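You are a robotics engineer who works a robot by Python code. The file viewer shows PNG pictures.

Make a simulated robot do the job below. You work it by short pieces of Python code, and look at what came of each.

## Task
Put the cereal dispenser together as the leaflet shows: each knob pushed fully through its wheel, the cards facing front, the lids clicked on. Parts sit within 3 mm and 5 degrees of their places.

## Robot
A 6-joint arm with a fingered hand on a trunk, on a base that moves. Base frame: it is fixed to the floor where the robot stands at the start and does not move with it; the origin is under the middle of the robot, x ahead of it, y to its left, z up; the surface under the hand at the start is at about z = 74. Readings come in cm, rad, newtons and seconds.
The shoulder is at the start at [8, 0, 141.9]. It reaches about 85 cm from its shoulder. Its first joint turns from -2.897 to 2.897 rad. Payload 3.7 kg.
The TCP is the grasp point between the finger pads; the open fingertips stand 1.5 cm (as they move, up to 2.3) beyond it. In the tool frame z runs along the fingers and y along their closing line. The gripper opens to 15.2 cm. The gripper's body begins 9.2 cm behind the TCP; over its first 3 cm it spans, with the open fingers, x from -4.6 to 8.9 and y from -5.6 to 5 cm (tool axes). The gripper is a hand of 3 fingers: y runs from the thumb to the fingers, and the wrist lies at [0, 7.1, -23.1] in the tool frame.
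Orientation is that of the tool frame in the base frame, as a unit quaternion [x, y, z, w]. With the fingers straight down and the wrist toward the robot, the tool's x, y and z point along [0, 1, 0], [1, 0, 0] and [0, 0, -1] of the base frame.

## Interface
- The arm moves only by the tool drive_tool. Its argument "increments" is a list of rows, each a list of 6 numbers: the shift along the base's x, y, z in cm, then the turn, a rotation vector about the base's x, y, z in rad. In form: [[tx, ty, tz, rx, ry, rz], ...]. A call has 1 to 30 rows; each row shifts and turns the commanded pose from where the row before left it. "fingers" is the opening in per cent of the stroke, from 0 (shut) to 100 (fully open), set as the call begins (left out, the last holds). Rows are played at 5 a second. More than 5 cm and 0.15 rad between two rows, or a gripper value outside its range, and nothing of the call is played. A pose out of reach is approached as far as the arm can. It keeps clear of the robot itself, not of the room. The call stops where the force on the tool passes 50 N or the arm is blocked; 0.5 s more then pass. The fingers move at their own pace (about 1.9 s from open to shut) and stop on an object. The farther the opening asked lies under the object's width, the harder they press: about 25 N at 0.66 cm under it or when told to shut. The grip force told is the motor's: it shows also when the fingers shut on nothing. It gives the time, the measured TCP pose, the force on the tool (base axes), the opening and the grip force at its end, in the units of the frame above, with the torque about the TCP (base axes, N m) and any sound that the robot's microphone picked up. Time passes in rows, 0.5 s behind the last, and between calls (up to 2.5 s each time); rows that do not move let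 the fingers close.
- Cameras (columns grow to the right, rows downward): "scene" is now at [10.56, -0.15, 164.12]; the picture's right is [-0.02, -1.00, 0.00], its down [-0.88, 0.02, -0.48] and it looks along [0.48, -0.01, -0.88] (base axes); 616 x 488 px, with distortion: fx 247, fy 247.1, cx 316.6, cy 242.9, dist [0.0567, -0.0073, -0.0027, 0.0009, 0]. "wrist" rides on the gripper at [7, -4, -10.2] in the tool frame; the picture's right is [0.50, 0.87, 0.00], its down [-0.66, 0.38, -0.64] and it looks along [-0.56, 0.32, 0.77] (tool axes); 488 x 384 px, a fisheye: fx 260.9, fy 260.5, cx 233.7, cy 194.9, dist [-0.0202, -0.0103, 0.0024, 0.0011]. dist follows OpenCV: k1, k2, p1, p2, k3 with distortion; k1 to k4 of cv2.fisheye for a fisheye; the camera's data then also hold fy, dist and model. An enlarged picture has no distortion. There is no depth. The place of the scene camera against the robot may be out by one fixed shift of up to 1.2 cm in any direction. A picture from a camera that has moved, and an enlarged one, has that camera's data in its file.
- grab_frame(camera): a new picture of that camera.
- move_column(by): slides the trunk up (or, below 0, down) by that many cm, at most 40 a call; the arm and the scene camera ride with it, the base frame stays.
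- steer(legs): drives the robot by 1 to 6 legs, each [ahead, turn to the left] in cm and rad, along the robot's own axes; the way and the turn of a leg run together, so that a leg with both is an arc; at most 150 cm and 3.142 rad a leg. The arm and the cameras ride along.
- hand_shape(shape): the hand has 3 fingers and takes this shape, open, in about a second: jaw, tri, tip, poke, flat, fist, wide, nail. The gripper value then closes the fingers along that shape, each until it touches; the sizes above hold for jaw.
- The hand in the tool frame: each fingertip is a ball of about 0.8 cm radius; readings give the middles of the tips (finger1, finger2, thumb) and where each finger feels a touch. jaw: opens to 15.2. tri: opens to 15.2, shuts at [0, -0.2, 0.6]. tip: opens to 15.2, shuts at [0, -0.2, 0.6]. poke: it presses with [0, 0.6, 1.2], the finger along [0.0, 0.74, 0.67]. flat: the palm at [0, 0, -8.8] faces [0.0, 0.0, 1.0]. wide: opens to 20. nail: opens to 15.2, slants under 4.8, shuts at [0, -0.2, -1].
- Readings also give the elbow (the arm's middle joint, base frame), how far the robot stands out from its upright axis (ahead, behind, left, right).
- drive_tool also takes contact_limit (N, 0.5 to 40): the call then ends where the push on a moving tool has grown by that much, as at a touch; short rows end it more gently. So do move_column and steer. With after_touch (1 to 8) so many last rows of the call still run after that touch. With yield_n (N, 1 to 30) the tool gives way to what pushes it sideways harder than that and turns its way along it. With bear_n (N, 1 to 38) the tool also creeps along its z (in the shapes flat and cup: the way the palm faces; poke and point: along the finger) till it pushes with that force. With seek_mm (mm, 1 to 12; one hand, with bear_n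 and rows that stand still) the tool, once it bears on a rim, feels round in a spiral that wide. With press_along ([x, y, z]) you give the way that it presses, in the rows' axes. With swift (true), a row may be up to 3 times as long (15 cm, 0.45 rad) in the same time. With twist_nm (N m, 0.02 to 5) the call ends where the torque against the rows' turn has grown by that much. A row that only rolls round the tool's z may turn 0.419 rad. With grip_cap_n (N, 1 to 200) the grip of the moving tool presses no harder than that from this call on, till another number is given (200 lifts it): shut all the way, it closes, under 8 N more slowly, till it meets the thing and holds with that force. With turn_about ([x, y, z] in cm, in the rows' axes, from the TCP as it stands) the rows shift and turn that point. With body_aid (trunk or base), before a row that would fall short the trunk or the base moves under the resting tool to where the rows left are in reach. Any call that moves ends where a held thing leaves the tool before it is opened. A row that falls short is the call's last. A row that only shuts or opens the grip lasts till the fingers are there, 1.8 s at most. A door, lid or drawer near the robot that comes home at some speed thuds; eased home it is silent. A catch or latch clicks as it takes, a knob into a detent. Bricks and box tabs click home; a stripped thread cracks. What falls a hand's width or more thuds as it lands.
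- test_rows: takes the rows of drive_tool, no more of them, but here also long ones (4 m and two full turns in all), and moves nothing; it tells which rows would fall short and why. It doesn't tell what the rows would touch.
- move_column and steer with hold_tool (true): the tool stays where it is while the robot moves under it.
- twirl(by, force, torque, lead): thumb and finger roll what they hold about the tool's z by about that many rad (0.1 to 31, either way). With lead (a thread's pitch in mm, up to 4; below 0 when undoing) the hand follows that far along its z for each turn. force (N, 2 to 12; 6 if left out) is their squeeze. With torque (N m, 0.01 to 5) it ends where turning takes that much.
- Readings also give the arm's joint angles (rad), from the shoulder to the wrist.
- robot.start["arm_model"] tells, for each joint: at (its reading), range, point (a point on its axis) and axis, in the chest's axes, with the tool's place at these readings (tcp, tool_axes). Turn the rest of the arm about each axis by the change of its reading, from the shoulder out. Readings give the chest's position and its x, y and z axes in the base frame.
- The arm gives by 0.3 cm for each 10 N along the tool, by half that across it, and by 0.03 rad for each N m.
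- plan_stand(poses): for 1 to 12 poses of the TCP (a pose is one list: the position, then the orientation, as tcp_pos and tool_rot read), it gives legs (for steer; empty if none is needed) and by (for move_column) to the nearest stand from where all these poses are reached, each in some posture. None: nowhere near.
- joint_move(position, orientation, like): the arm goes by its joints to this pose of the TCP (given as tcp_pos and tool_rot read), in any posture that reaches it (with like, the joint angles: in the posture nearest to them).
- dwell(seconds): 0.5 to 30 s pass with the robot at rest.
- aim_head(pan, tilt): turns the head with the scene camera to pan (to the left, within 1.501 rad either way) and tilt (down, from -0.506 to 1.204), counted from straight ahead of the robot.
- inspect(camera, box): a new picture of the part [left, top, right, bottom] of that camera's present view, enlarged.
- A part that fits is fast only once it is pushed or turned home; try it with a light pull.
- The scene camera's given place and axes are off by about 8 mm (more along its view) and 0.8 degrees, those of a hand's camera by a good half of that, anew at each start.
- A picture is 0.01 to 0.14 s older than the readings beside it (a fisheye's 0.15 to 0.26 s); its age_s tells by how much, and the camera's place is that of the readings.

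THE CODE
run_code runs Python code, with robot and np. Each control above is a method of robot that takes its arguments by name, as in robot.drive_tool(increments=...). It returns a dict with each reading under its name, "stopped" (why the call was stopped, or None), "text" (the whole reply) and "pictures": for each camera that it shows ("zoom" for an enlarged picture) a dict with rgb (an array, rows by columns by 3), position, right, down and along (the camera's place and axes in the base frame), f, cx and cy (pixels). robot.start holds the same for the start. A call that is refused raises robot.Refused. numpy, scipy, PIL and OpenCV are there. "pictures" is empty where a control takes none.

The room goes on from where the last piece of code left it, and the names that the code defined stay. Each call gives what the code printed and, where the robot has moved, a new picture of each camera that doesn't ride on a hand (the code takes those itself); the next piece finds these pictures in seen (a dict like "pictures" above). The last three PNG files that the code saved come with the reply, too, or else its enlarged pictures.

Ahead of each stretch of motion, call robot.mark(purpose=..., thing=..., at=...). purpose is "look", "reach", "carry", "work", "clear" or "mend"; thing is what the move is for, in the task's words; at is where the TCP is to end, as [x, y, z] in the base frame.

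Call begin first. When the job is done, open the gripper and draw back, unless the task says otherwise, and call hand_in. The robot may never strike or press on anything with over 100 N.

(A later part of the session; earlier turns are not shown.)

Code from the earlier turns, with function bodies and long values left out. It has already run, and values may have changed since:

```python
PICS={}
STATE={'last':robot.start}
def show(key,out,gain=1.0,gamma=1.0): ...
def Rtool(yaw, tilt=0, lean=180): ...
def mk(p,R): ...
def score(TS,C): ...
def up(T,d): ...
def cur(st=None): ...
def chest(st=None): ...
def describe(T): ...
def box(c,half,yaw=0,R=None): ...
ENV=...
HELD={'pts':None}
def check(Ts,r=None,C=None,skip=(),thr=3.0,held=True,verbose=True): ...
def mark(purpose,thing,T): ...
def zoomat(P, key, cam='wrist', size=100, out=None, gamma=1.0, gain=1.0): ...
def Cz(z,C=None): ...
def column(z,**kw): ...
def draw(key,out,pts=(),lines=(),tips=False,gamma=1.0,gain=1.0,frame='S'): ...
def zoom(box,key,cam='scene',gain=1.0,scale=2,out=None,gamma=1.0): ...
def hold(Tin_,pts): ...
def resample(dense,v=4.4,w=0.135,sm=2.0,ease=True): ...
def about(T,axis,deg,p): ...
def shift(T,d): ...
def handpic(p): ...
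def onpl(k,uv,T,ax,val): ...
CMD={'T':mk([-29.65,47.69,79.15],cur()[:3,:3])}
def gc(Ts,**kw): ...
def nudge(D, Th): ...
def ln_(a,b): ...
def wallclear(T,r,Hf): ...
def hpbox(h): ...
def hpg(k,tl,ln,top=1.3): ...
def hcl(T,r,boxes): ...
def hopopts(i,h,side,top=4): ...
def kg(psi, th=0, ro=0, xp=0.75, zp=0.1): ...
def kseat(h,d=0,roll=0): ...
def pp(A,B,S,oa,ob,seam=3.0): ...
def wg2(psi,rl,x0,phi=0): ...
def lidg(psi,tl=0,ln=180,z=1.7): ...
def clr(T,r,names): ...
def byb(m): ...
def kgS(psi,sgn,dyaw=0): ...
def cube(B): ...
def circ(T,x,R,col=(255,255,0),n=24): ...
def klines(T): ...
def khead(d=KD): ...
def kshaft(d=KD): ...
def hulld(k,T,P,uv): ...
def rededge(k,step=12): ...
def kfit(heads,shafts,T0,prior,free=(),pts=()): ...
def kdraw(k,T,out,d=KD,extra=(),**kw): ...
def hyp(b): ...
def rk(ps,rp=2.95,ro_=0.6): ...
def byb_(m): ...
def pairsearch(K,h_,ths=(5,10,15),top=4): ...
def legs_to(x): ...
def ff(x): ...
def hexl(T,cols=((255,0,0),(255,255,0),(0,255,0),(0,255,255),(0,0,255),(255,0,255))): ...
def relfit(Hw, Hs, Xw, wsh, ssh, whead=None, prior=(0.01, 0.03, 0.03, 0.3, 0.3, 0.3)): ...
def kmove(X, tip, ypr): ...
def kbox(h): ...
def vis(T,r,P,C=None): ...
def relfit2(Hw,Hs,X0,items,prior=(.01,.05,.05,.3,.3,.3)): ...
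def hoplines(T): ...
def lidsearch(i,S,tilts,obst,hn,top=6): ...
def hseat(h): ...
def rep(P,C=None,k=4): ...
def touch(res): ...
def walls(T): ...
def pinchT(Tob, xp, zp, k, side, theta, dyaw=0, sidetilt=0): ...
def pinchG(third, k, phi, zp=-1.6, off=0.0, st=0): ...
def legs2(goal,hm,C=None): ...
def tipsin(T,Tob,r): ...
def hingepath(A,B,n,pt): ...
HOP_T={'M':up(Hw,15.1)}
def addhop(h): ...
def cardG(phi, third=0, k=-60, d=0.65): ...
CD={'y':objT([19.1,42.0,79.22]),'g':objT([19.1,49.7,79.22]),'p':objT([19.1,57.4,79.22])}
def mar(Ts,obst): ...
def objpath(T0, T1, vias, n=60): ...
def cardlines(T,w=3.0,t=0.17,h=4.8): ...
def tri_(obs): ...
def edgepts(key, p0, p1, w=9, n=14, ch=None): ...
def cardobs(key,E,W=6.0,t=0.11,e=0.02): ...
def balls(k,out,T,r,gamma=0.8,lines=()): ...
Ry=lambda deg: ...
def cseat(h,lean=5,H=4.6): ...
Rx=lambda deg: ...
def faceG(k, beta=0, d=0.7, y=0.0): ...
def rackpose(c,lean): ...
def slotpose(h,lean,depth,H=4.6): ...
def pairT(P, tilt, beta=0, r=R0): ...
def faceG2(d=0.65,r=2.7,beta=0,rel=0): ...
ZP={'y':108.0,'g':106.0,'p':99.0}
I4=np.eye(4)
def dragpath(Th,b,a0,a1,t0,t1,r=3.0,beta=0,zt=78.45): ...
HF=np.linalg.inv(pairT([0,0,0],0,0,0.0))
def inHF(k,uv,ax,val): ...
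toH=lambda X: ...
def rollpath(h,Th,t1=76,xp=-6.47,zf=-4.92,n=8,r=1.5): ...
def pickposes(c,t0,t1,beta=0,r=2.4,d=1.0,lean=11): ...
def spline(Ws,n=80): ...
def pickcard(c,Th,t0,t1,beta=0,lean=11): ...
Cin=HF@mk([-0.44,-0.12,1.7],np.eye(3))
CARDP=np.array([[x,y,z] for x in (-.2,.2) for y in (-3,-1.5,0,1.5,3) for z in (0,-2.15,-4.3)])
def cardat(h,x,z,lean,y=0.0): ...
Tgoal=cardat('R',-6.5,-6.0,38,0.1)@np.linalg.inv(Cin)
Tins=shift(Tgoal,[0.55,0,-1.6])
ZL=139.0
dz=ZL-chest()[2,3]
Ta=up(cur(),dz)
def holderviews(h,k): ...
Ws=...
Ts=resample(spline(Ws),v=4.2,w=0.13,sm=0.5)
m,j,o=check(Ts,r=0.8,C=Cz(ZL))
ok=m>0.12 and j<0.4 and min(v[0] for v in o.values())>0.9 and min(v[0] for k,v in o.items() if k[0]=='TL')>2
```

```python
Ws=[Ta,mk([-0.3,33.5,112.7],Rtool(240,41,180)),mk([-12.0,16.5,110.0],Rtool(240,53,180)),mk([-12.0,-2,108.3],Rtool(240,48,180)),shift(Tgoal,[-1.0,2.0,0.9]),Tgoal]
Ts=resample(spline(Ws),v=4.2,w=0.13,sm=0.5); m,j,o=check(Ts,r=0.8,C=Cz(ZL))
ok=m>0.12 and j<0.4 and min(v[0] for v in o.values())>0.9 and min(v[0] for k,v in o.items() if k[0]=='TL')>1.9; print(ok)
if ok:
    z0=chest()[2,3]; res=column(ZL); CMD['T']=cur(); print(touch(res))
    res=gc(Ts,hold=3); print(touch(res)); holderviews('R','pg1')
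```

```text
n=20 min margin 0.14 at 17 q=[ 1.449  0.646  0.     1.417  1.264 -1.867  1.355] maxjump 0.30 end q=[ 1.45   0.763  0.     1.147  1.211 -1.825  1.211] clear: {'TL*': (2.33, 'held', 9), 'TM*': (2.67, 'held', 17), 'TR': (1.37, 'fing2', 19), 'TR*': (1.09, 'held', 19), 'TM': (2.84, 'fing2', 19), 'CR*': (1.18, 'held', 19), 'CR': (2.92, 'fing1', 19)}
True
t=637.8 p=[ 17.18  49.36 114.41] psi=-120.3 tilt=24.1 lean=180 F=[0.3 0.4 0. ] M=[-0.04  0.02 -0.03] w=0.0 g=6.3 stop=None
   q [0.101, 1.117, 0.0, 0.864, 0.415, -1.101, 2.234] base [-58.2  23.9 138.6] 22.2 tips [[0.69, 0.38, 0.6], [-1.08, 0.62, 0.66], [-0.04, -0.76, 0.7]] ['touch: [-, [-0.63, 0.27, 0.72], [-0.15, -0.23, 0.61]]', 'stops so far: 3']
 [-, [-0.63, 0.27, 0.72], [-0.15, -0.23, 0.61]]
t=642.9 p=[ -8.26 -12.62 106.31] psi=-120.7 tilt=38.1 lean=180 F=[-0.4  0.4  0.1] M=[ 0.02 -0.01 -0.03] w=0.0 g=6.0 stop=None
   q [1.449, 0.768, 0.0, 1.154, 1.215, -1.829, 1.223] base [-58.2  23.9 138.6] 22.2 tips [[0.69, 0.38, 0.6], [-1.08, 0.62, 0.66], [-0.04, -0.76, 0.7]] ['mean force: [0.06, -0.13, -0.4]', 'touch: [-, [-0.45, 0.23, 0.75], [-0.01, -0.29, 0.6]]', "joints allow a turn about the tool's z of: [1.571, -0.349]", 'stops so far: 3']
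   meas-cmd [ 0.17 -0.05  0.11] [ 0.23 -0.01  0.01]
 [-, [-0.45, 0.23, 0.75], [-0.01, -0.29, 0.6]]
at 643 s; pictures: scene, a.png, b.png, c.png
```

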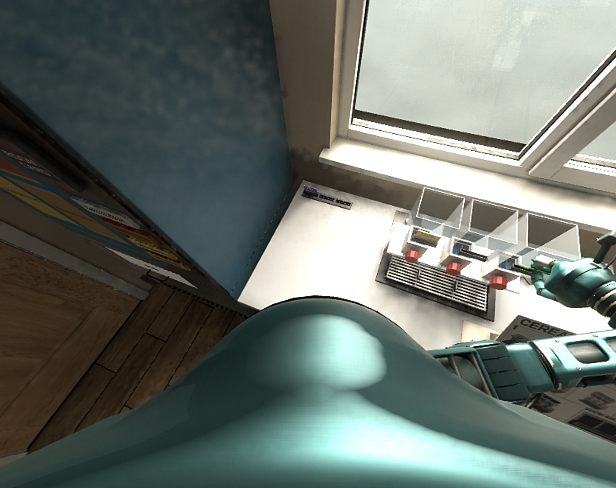

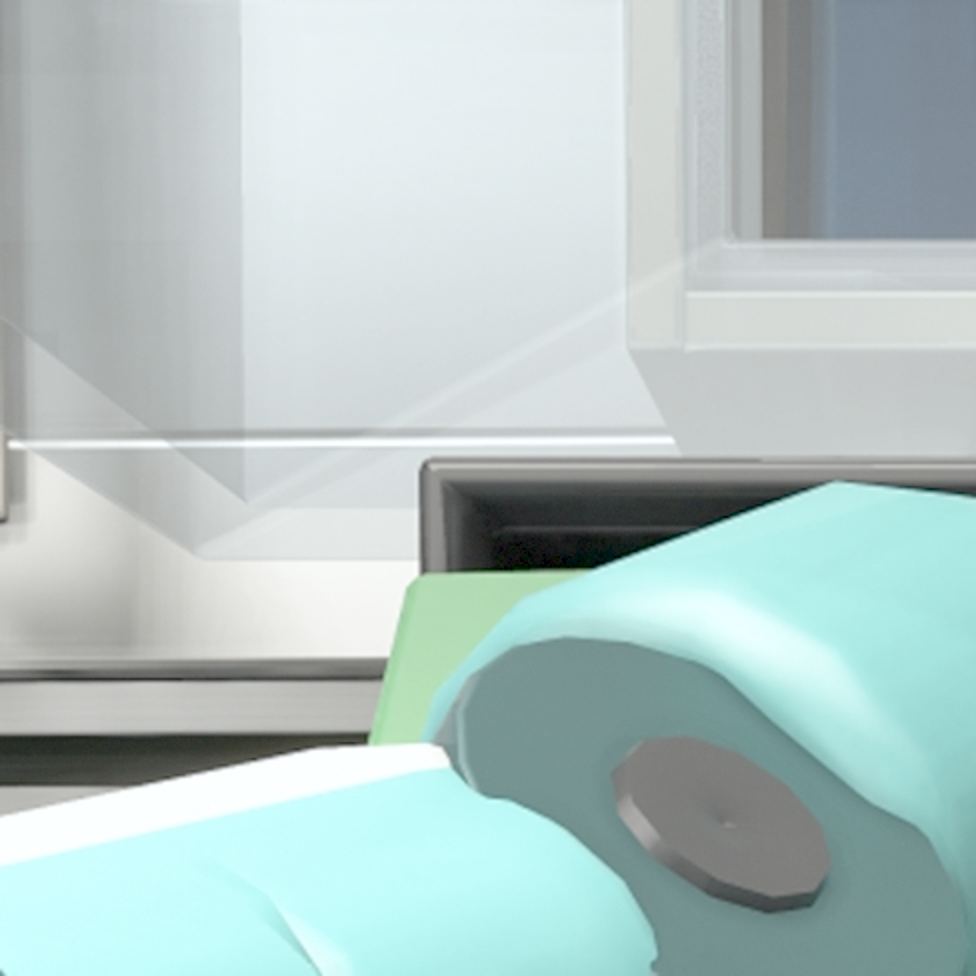

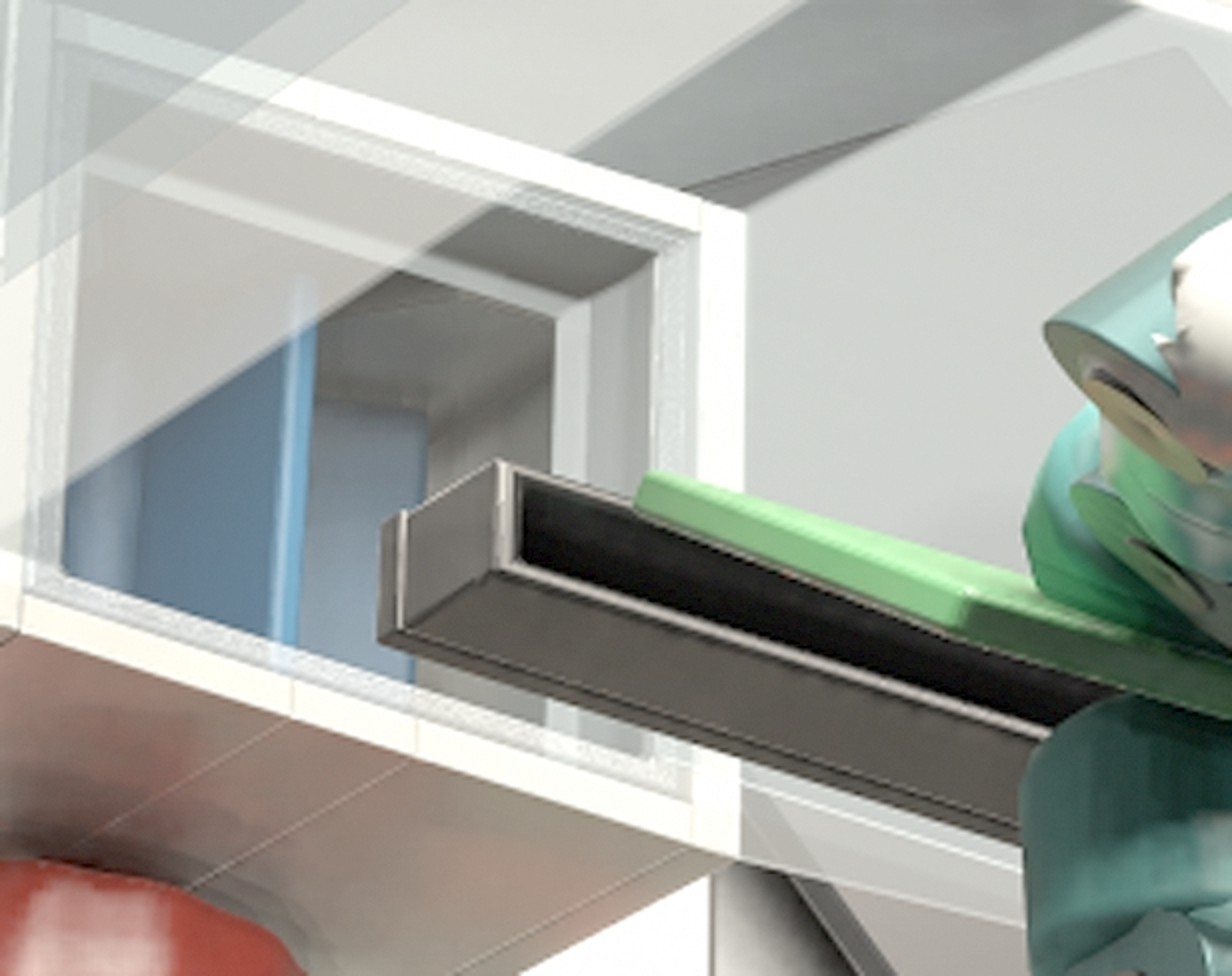

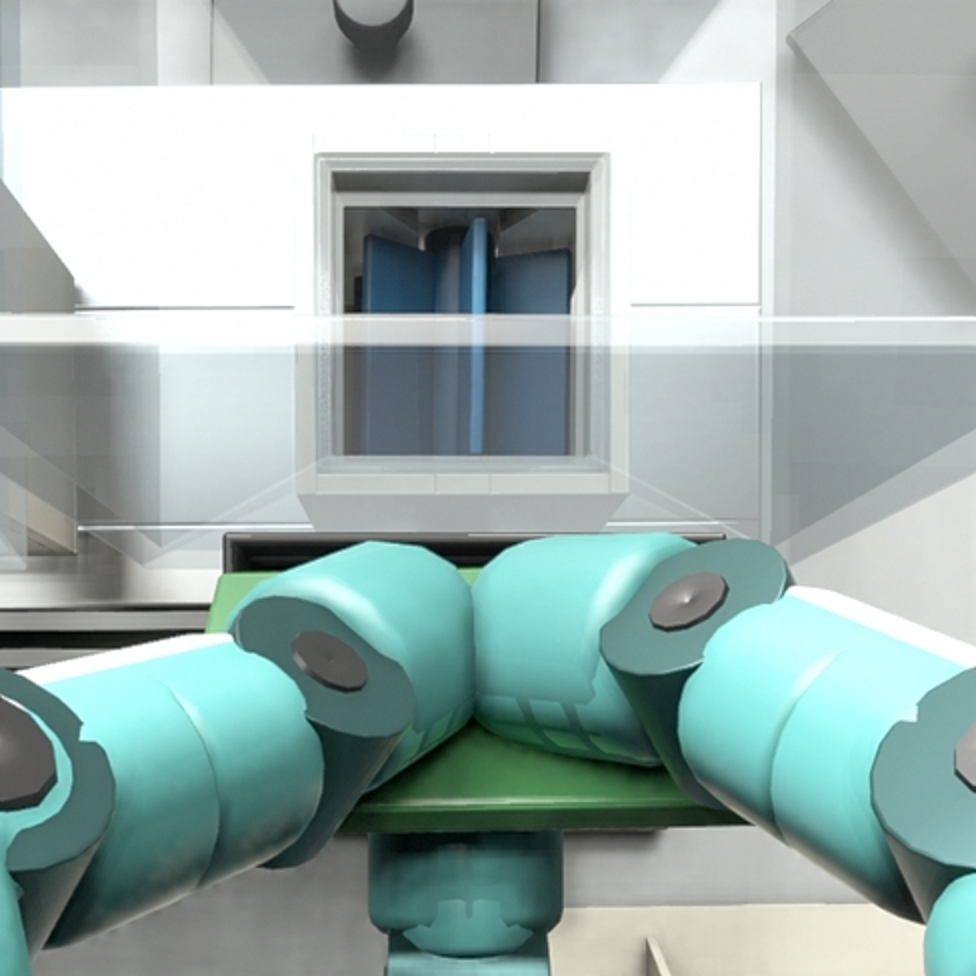

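```python
def relH(h,k,hw,hs,cw,cs):
    Hi=np.linalg.inv(HOP_T[h]); f=lambda X:(Hi@[*X,1])[:3].round(2)
    A,e1=tri_([(k+'w',hw),(k+'s',hs)]); B,e2=tri_([(k+'w',cw),(k+'s',cs)]); Th=handpic(PICS[k])
    print('holder',f(A),e1,'card',f(B),e2,'card-holder',f(B)-f(A),'in hand',(np.linalg.inv(Th@HF)@[*B,1])[:3].round(2))
    print('tips',[f((Th@[*t,1])[:3]) for t in STATE['last']['fingertips']]); return f(A),f(B)
A_,B_=relH('R','pg1',(422,458),(497,458),(410,577),(646,469))
print('rim',[onpl('pg1',uv,HOP_T['R'],2,0) for uv in [(60,342),(500,345),(940,346)]])
print('card edge',[onpl('pg1',uv,HOP_T['R'],2,B_[2]) for uv in [(225,575),(473,567)]],'holder edge',[onpl('pg1',uv,HOP_T['R'],2,A_[2]) for uv in [(225,533),(520,533)]])
```

```text
holder [-5.58  3.36 -7.48] [0.02, 0.02] card [-6.33  3.18 -5.98] [0.03, 0.03] card-holder [-0.75 -0.18  1.5 ] in hand [-0.35  2.93 -2.8 ]
tips [array([-7.46, -0.43, -3.31]), array([-8.72,  0.25, -4.38]), array([-7.45,  0.92, -3.43])]
rim [array([-5.44,  3.37,  0.  ]), array([-5.47,  0.11,  0.  ]), array([-5.47, -3.17,  0.  ])]
card edge [array([-6.35,  3.1 , -5.98]), array([-6.26,  0.1 , -5.98])] holder edge [array([-5.6 ,  3.33, -7.48]), array([-5.6 , -0.58, -7.48])]
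at 643 s; pictures: none, as the robot has not moved
```

```python
def insert(dx,dy,dz,yaw):
    T0=CMD['T'].copy(); c=(cur()@HELD['T'])[:3,3]; Tb=shift(about(T0,[0,0,1],yaw,c),[0,dy,0])
    Ts=[shift(Tb,[dx*fx,0,dz*fz]) for fx,fz in ((.54,.23),(.75,.465),(.8,.64),(.86,.785),(.95,.9),(1,1))]
    res=gc(Ts,hold=3,contact_limit=2); print(touch(res)); return res
res=insert(0.5,-0.16,-1.7,-1.5); holderviews('R','pg2')
```

```text
t=645.2 p=[ -8.05 -12.66 104.51] psi=-121.9 tilt=38.0 lean=179 F=[-0.4 -0.7  0.3] M=[0.01 0.01 0.04] w=0.0 g=5.8 stop=None
   q [1.445, 0.754, 0.0, 1.114, 1.197, -1.787, 1.18] base [-58.2  23.9 138.6] 22.2 tips [[0.69, 0.38, 0.6], [-1.08, 0.62, 0.66], [-0.04, -0.76, 0.7]] ['mean force: [0.1, 0.01, 0.23]', 'touch: [-, [-0.58, 0.32, 0.62], [-0.12, -0.31, 0.66]]', "joints allow a turn about the tool's z of: [1.571, -0.524]", 'stops so far: 3']
   meas-cmd [-0.13  0.09  0.01] [0.27 0.02 0.33]
 [-, [-0.58, 0.32, 0.62], [-0.12, -0.31, 0.66]]
at 645 s; pictures: scene, a.png, b.png, c.png
```

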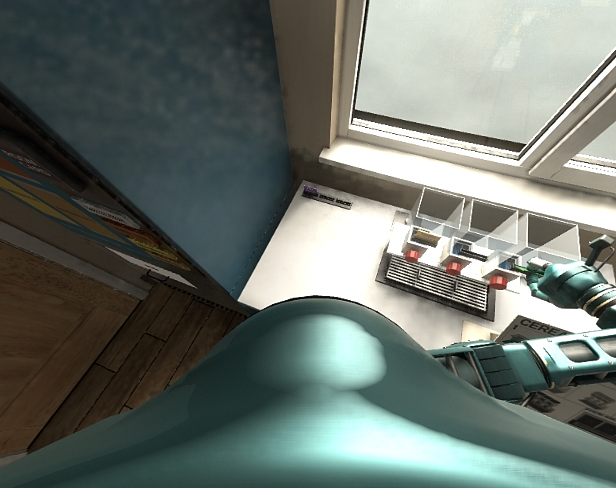

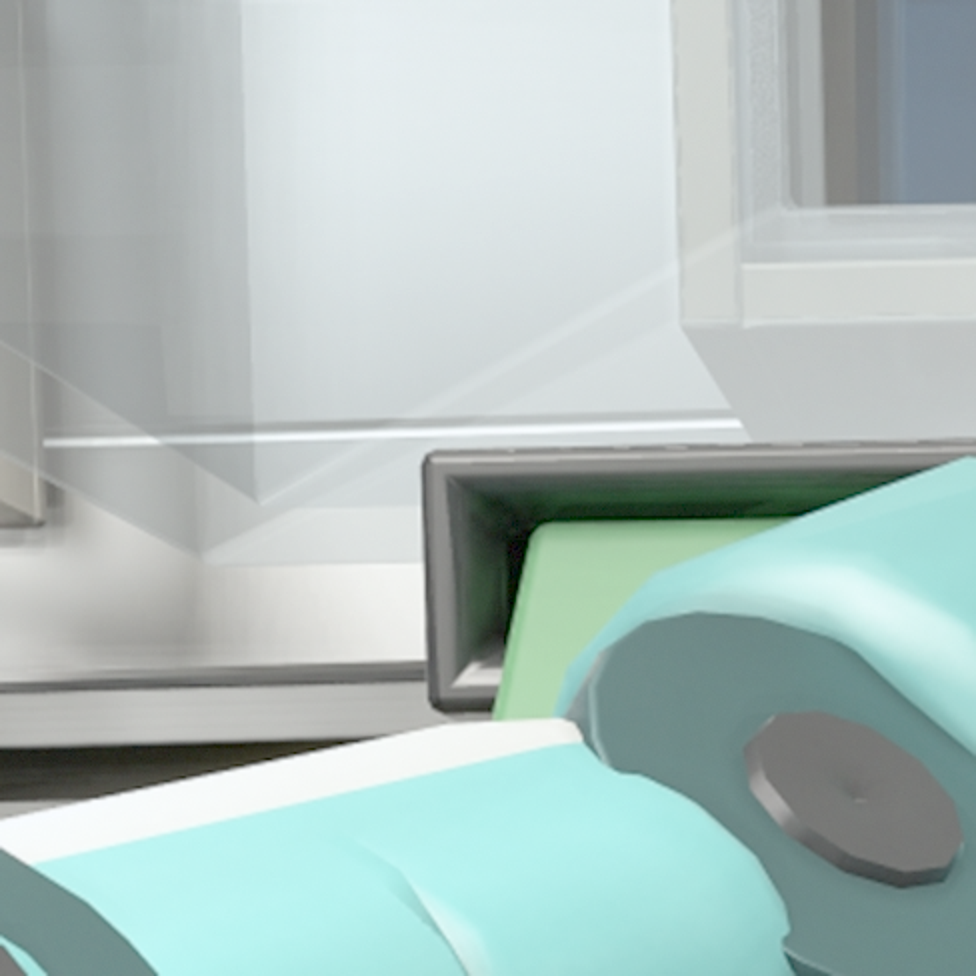

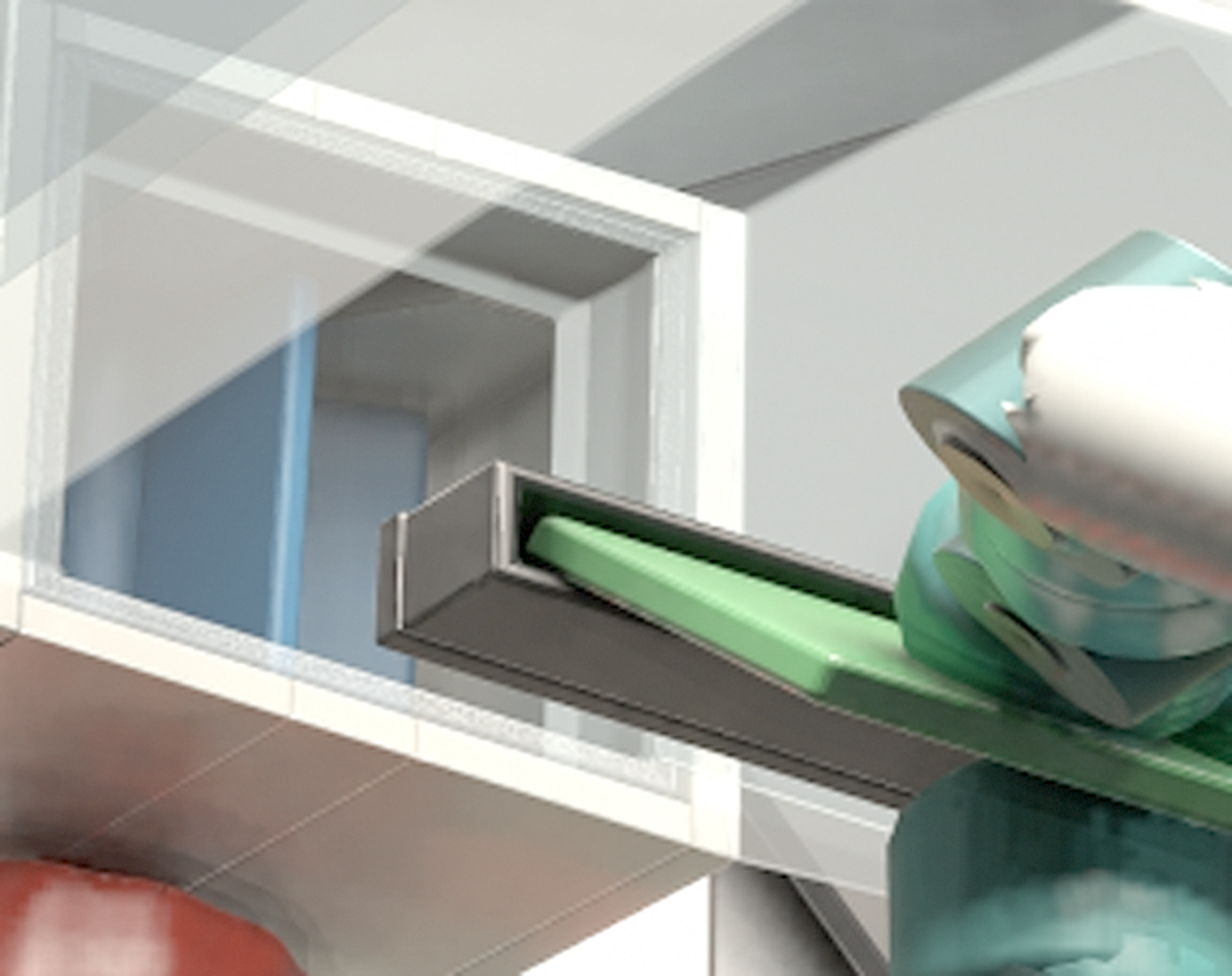

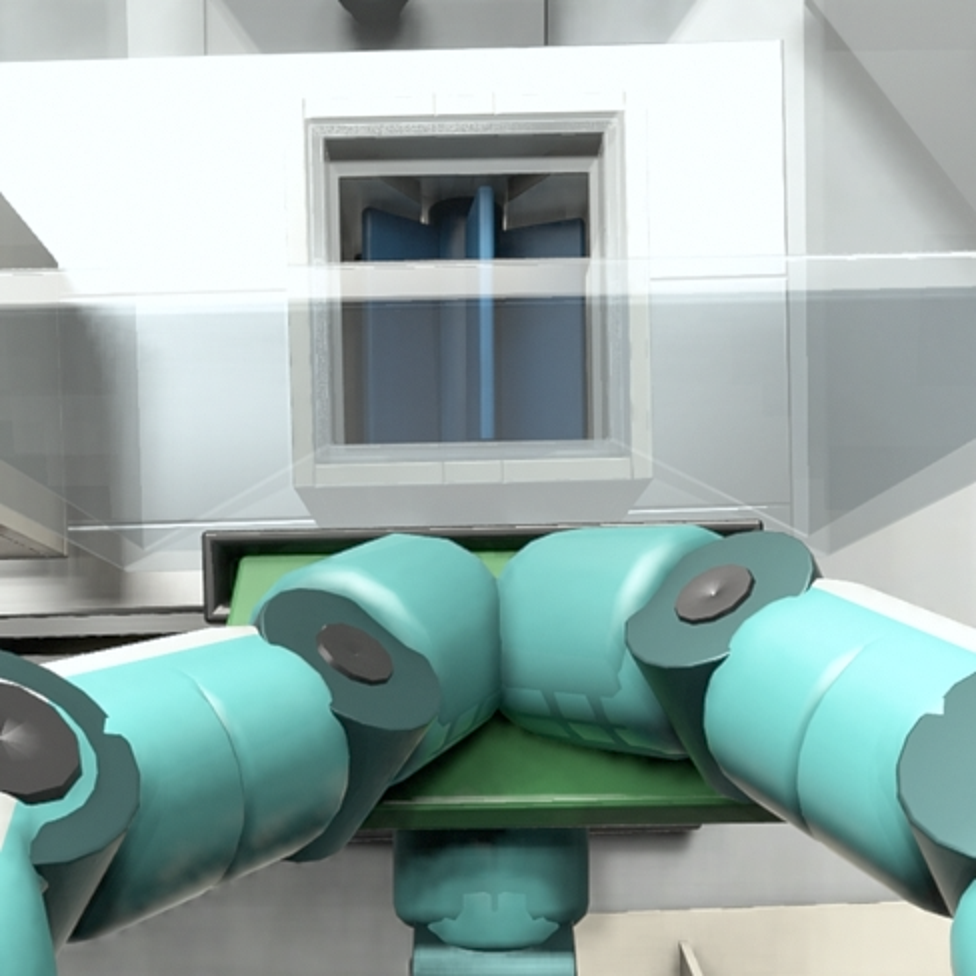

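```python
A_,B_=relH('R','pg2',(423,453),(497,458),(533,523),(543,516))
T0=CMD['T'].copy(); d=np.array([0.2,0.04,0])
mark('work','green card (RAISIN BRAN)',up(T0,1.4))
Ts=[shift(T0,d*0.6+[0,0,-0.04]),shift(T0,d+[0,0,-0.06])]+[shift(T0,d+[0,0,z]) for z in (0.05,0.3,0.6,0.9,1.2,1.38)]
res=gc(Ts,r=1.5,hold=3); print(touch(res))
zoomat((HOP_T['R']@[-5.9,1.5,-6.5,1])[:3],'pg3s',cam='scene',size=30); show('pg3s','b.png',gamma=0.6)
zoomat((HOP_T['R']@[-6.3,0,-6,1])[:3],'pg3',cam='wrist',size=170); draw('pg3','c.png',gamma=0.8,tips=True)
Th=handpic(PICS['pg3']); print(tipsin(Th,HOP_T['R'],1.5))
```

```text
holder [-5.56  3.34 -7.52] [0.03, 0.03] card [-5.85  2.91 -7.66] [0.01, 0.01] card-holder [-0.29 -0.43 -0.14] in hand [-0.19  2.94 -2.76]
tips [array([-7.15, -0.69, -5.12]), array([-8.4 ,  0.02, -6.19]), array([-7.11,  0.66, -5.24])]
t=647.6 p=[ -7.78 -12.82 106.11] psi=-121.9 tilt=38.0 lean=179 F=[-0.1  0.1 -0.5] M=[-0.03 -0.02 -0.01] w=1.36 g=0.1 stop=None
   q [1.44, 0.77, 0.0, 1.138, 1.204, -1.798, 1.222] base [-58.2  23.8 138.6] 22.2 tips [[1.32, 0.8, 0.54], [-1.36, 0.84, 0.53], [0.08, -1.54, 0.58]] ['mean force: [0.08, -0.15, 0.27]', "joints allow a turn about the tool's z of: [1.571, -0.349]", 'stops so far: 3']
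   meas-cmd [-0.06 -0.1   0.23] [0.27 0.02 0.33]
no touch
[array([-6.73, -1.48, -3.41]), array([-8.47, -0.14, -4.79]), array([-6.67,  1.12, -3.41])]
at 648 s; pictures: scene, b.png, c.png
```

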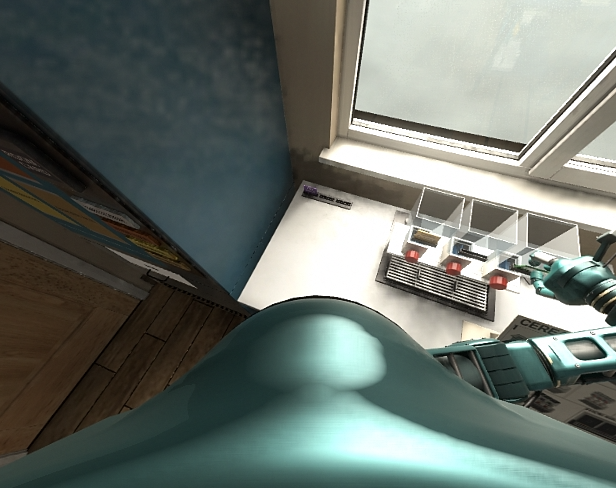

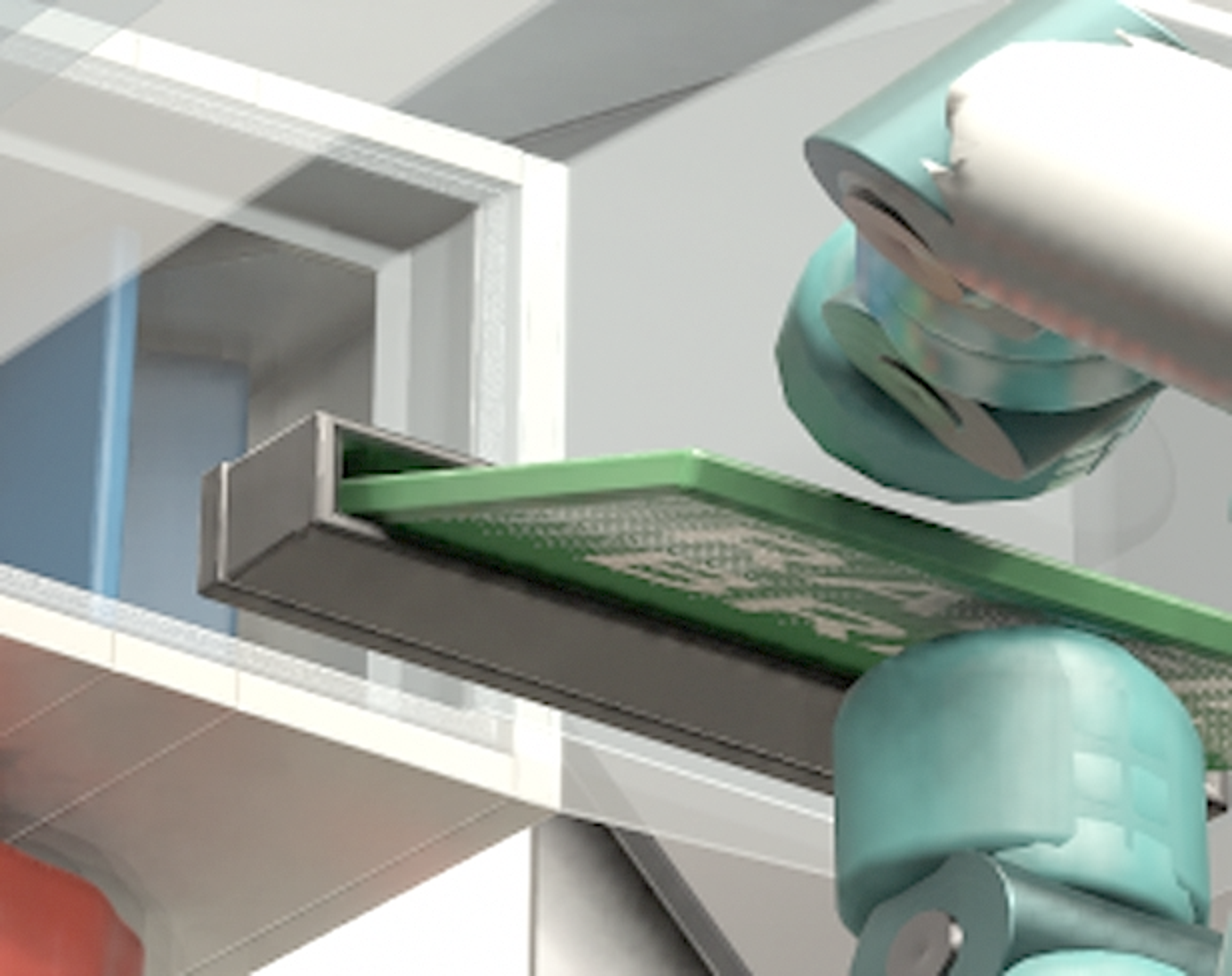

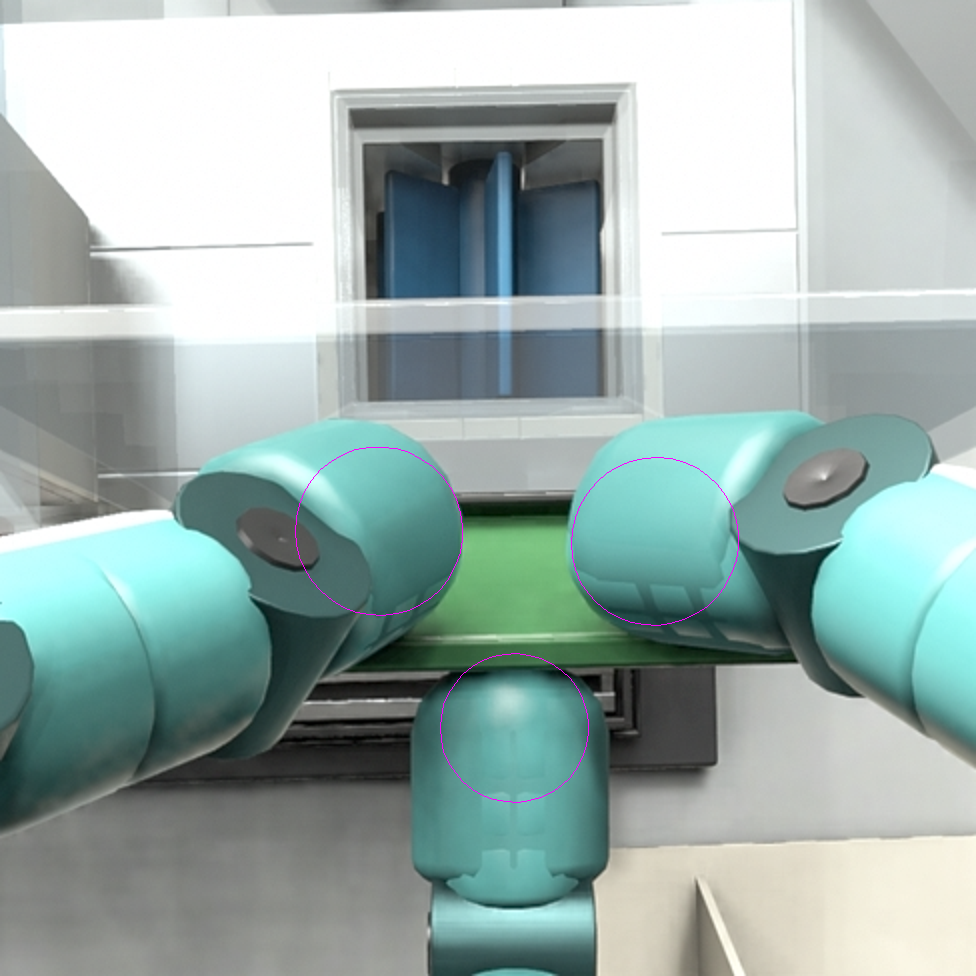

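```python
HELD['pts']=None
W=rollpath('R',Th,t1=74,xp=-6.42,zf=-5.0)
print(tipsin(W[-1],HOP_T['R'],1.5))
m,j,o=check(W,r=1.5,held=False,thr=5)
if m>0.1 and o.get(('leaflet','r'),(9,))[0]>1.5:
    res=gc([nudge(w,Th) for w in W],hold=3,contact_limit=3); print(touch(res))
    Cu=HOP_T['R']@mk([-6.05,0.0,-4.35],np.eye(3))
    zoomat((HOP_T['R']@[-6.1,0,-5.8,1])[:3],'pg4s',cam='scene',size=40); draw('pg4s','b.png',gamma=0.7,lines=cardlines(Cu,t=0.2,h=4.3))
    zoomat((HOP_T['R']@[-6.1,0,-5.5,1])[:3],'pg4',cam='wrist',size=190); draw('pg4','c.png',gamma=0.8,tips=True,lines=cardlines(Cu,t=0.2,h=4.3))
    Th=handpic(PICS['pg4']); print(tipsin(Th,HOP_T['R'],1.5))
```

```text
[array([-6.45, -1.48, -2.84]), array([-7.04, -0.16, -5.  ]), array([-6.39,  1.12, -2.83])]
n=8 min margin 0.22 at 0 q=[ 1.457  0.749  0.     1.146  1.246 -1.784  1.18 ] maxjump 0.12 end q=[ 1.541  0.649  0.     0.881  1.664 -1.72   0.554] clear: {'leaflet': (3.02, 'fing1', 7), 'TM': (2.75, 'fing2', 0), 'TR': (0.34, 'fing2', 7), 'CR': (1.45, 'fing1', 7)}
t=650.0 p=[ -7.36 -12.8  105.91] psi=-122.3 tilt=74.3 lean=178 F=[-0.9 -1.  -0.1] M=[-0.01  0.03  0.03] w=1.38 g=0.1 stop=None
   q [1.539, 0.639, 0.0, 0.892, 1.67, -1.71, 0.553] base [-58.2  23.9 138.6] 22.2 tips [[1.32, 0.8, 0.54], [-1.36, 0.84, 0.53], [0.08, -1.54, 0.58]] ['mean force: [-0.72, 0.37, 0.03]', 'touch: [-, -, [0.48, -1.68, 1.59]]', "joints allow a turn about the tool's z of: [1.92, -3.84]", 'stops so far: 3']
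   meas-cmd [-0.09 -0.09  0.02] [ 0.01 -0.19  0.01]
 [-, -, [0.48, -1.68, 1.59]]
[array([-6.41, -1.3 , -2.78]), array([-6.99,  0.02, -4.95]), array([-6.34,  1.3 , -2.78])]
at 650 s; pictures: scene, b.png, c.png
```

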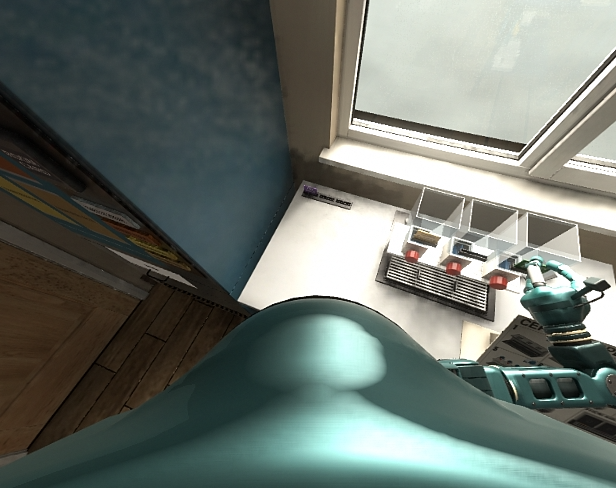

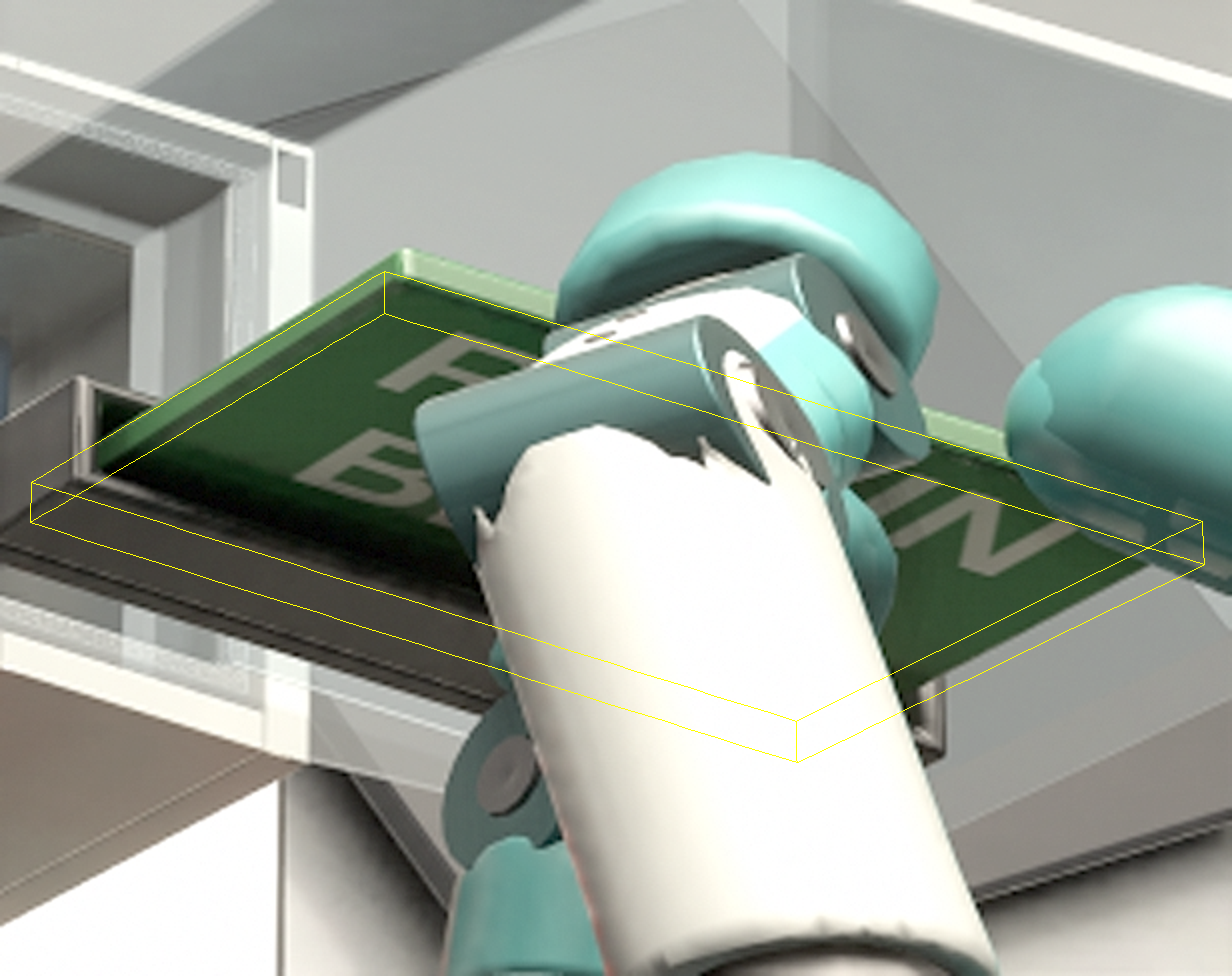

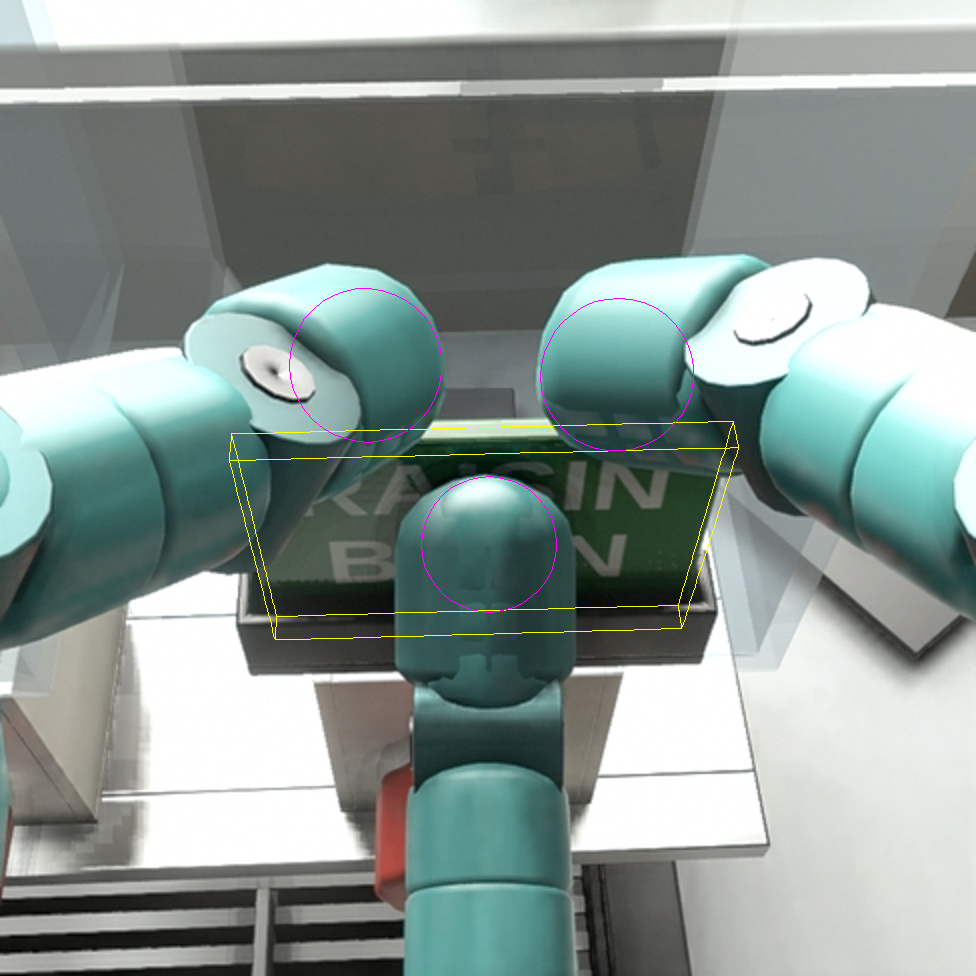

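```python
CD['p']=mk([18.52,57.08,79.2],np.eye(3)); ENV['cp']=box(CD['p'][:3,3]-[0,0,2.15],[0.2,3.0,2.15])
ENV['cardR']=box((HOP_T['R']@[-6.1,0.0,-6.0,1])[:3],[0.25,3.05,1.8],R=HOP_T['R'][:3,:3])
for t0,t1,beta in ((33,29,0),(35,31,0),(33,29,5)):
    P0,Pf=pickposes('p',t0,t1,beta,d=1.15,lean=12); Td=pairT(P0,t0,beta,2.4); Tg=pairT(Pf,t1,beta,2.4)
    print(t0,t1,beta,P0.round(2),Pf.round(2),[(z,round(float(min(score(t,Cz(z))[0] for t in (up(Td,2.5),Td,Tg))),2)) for z in (96,99,101,103,105)],clr(Td,2.4,list(ENV)))
ZP['p']=101.0; dz=chest()[2,3]-ZP['p']
P0,Pf=pickposes('p',34,30,0,d=1.15,lean=12); Td=pairT(P0,34,0,2.4); Tgoal=up(Td,3.0+dz)
T0=CMD['T']
Ws=[T0,shift(T0,[-1.8,0.8,0.7]),mk([-11,0,109.5],Rtool(240,66,180)),mk([-9.5,18,113.5],Rtool(240,60,180)),mk([3,38,117.3],Rtool(240,46,180)),Tgoal]
Ts=resample(spline(Ws),v=4.4,w=0.13,sm=0.5); m,j,o=check(Ts,r=2.4,held=False)
for T in Ts[::2]: print(describe(T),round(score(T,chest())[0],2))
m2,j2,o2=check([up(Tgoal,-d) for d in np.linspace(0,dz,9)],r=2.4,C=[Cz(chest()[2,3]-d) for d in np.linspace(0,dz,9)],held=False,thr=6)
```

```text
33 29 0 [19.92 57.08 78.78] [19.35 57.08 78.78] [(96, 0.11), (99, 0.1), (101, 0.09), (103, 0.08), (105, 0.06)] {'cards': (1.46, 'fing1', 0), 'kp': (0.7, 'fing1', 0), 'cp': (0.26, 'fing0', 1)}
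35 31 0 [19.92 57.08 78.83] [19.32 57.08 78.83] [(96, 0.17), (99, 0.16), (101, 0.15), (103, 0.13), (105, 0.11)] {'cards': (1.41, 'fing1', 0), 'kp': (0.61, 'fing1', 0), 'cp': (0.25, 'fing0', 1)}
33 29 5 [19.92 57.08 78.78] [19.35 57.08 78.78] [(96, 0.16), (99, 0.15), (101, 0.14), (103, 0.12), (105, 0.1)] {'cards': (1.46, 'fing1', 0), 'kp': (0.7, 'fing1', 0), 'cp': (0.23, 'fing2', 1)}
n=21 min margin 0.12 at 9 q=[ 0.757  0.098  0.     2.442  0.976 -1.383  1.829] maxjump 0.30 end q=[-0.035  1.21   0.     0.744  0.291 -0.89   2.263] clear: {'leaflet': (2.33, 'fing1', 0), 'TR': (2.02, 'fing2', 0), 'CR': (2.71, 'fing1', 0), 'cardR': (1.96, 'fing1', 0)}
p=[ -9.32 -11.62 106.72] psi=-122.2 tilt=74.0 lean=178 0.28
p=[-10.95  -3.8  108.73] psi=-120.4 tilt=68.2 lean=180 0.3
p=[-11.04   4.4  110.44] psi=-120.0 tilt=64.5 lean=180 0.38
p=[-10.67  12.56 112.27] psi=-120.0 tilt=62.0 lean=180 0.32
p=[ -8.59  20.45 114.04] psi=-120.0 tilt=58.7 lean=180 0.15
p=[ -4.66  27.69 115.53] psi=-120.0 tilt=53.8 lean=180 0.15
p=[  0.18  34.41 116.74] psi=-120.0 tilt=48.6 lean=180 0.3
p=[  5.35  40.93 117.7 ] psi=-120.0 tilt=44.1 lean=-180 0.56
p=[ 10.61  47.41 118.43] psi=-120.0 tilt=39.9 lean=-180 0.73
p=[ 15.93  53.86 119.01] psi=-120.0 tilt=35.9 lean=-180 0.61
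p=[ 18.59  57.08 119.28] psi=-120.0 tilt=34.0 lean=180 0.19
n=9 min margin 0.19 at 0 q=[-0.035  1.21   0.     0.744  0.291 -0.89   2.263] maxjump 0.00 end q=[-0.035  1.21   0.     0.744  0.291 -0.89   2.263] clear: {'cp': (0.7, 'fing1', 8), 'table': (4.9, 'fing1', 8), 'cards': (4.43, 'fing1', 8), 'kp': (3.29, 'fing1', 8)}
at 650 s; pictures: none, as the robot has not moved
```

```python
Tgoal=up(Td,3.3+dz)
Ws=[T0,shift(T0,[-1.7,0.8,0.8]),mk([-10,0,110.5],Rtool(240,65,180)),mk([-6,18,115],Rtool(240,58,180)),mk([5,38,118],Rtool(240,45,180)),Tgoal]
Ts=resample(spline(Ws),v=4.4,w=0.13,sm=0.5); m,j,o=check(Ts,r=2.4,held=False)
if m>0.15 and min(v[0] for v in o.values())>1.3:
    mark('reach','purple card (OAT RINGS)',Td)
    res=gc([shift(T0,[-0.25,0,0.0]),shift(T0,[-0.8,0.1,0.2])]+Ts,r=2.4)
    zoomat((HOP_T['R']@[-6.1,0,-5.8,1])[:3],'pg5s',cam='scene',size=40); draw('pg5s','a.png',gamma=0.7,lines=cardlines(Cu,t=0.2,h=4.3))
    z0=chest()[2,3]; res=column(ZP['p']); CMD['T']=up(CMD['T'],chest()[2,3]-z0)
    zoomat(CD['p'][:3,3]-[0,0,1],'cp3',cam='wrist',size=200); draw('cp3','b.png',lines=cardlines(CD['p'],t=.2,h=4.3),tips=True,gamma=0.7)
    zoom([0,0,616,488],'low'); show('low','c.png',gamma=0.8)
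```

```text
n=20 min margin 0.19 at 19 q=[-0.035  1.214  0.     0.745  0.29  -0.896  2.265] maxjump 0.31 end q=[-0.035  1.214  0.     0.745  0.29  -0.896  2.265] clear: {'leaflet': (2.51, 'fing1', 0), 'TR': (1.98, 'fing2', 0), 'CR': (2.79, 'fing1', 0), 'cardR': (1.92, 'fing1', 0), 'TM': (2.98, 'fing2', 1), 'TL': (2.6, 'fing1', 7)}
t=655.0 p=[ 18.44  57.17 119.63] psi=-119.7 tilt=34.0 lean=-180 F=[-1.1  0.1 -0.1] M=[-0.01 -0.01  0.01] w=3.2 g=0.0 stop=None
   q [-0.035, 1.204, 0.0, 0.773, 0.291, -0.913, 2.267] base [-58.2  23.9 138.6] 22.2 tips [[2.2, 1.26, 0.59], [-2.06, 1.21, 0.63], [-0.02, -2.45, 0.61]] ["joints allow a turn about the tool's z of: [0.524, -0.349]", 'stops so far: 3']
   meas-cmd [-0.15  0.09  0.05] [0.02 0.04 0.26]
t=660.0 p=[18.48 57.28 82.  ] psi=-119.7 tilt=34.1 lean=-180 F=[ 0.6 -0.2 -0.6] M=[-0.02 -0.04 -0.02] w=3.2 g=0.1 stop=None
   q [-0.035, 1.203, 0.0, 0.771, 0.293, -0.909, 2.264] base [-58.2  24.  101.1] 22.2 tips [[2.2, 1.26, 0.59], [-2.06, 1.21, 0.63], [-0.02, -2.45, 0.61]] ['stops so far: 3']
at 660 s; pictures: scene, a.png, b.png, c.png
```

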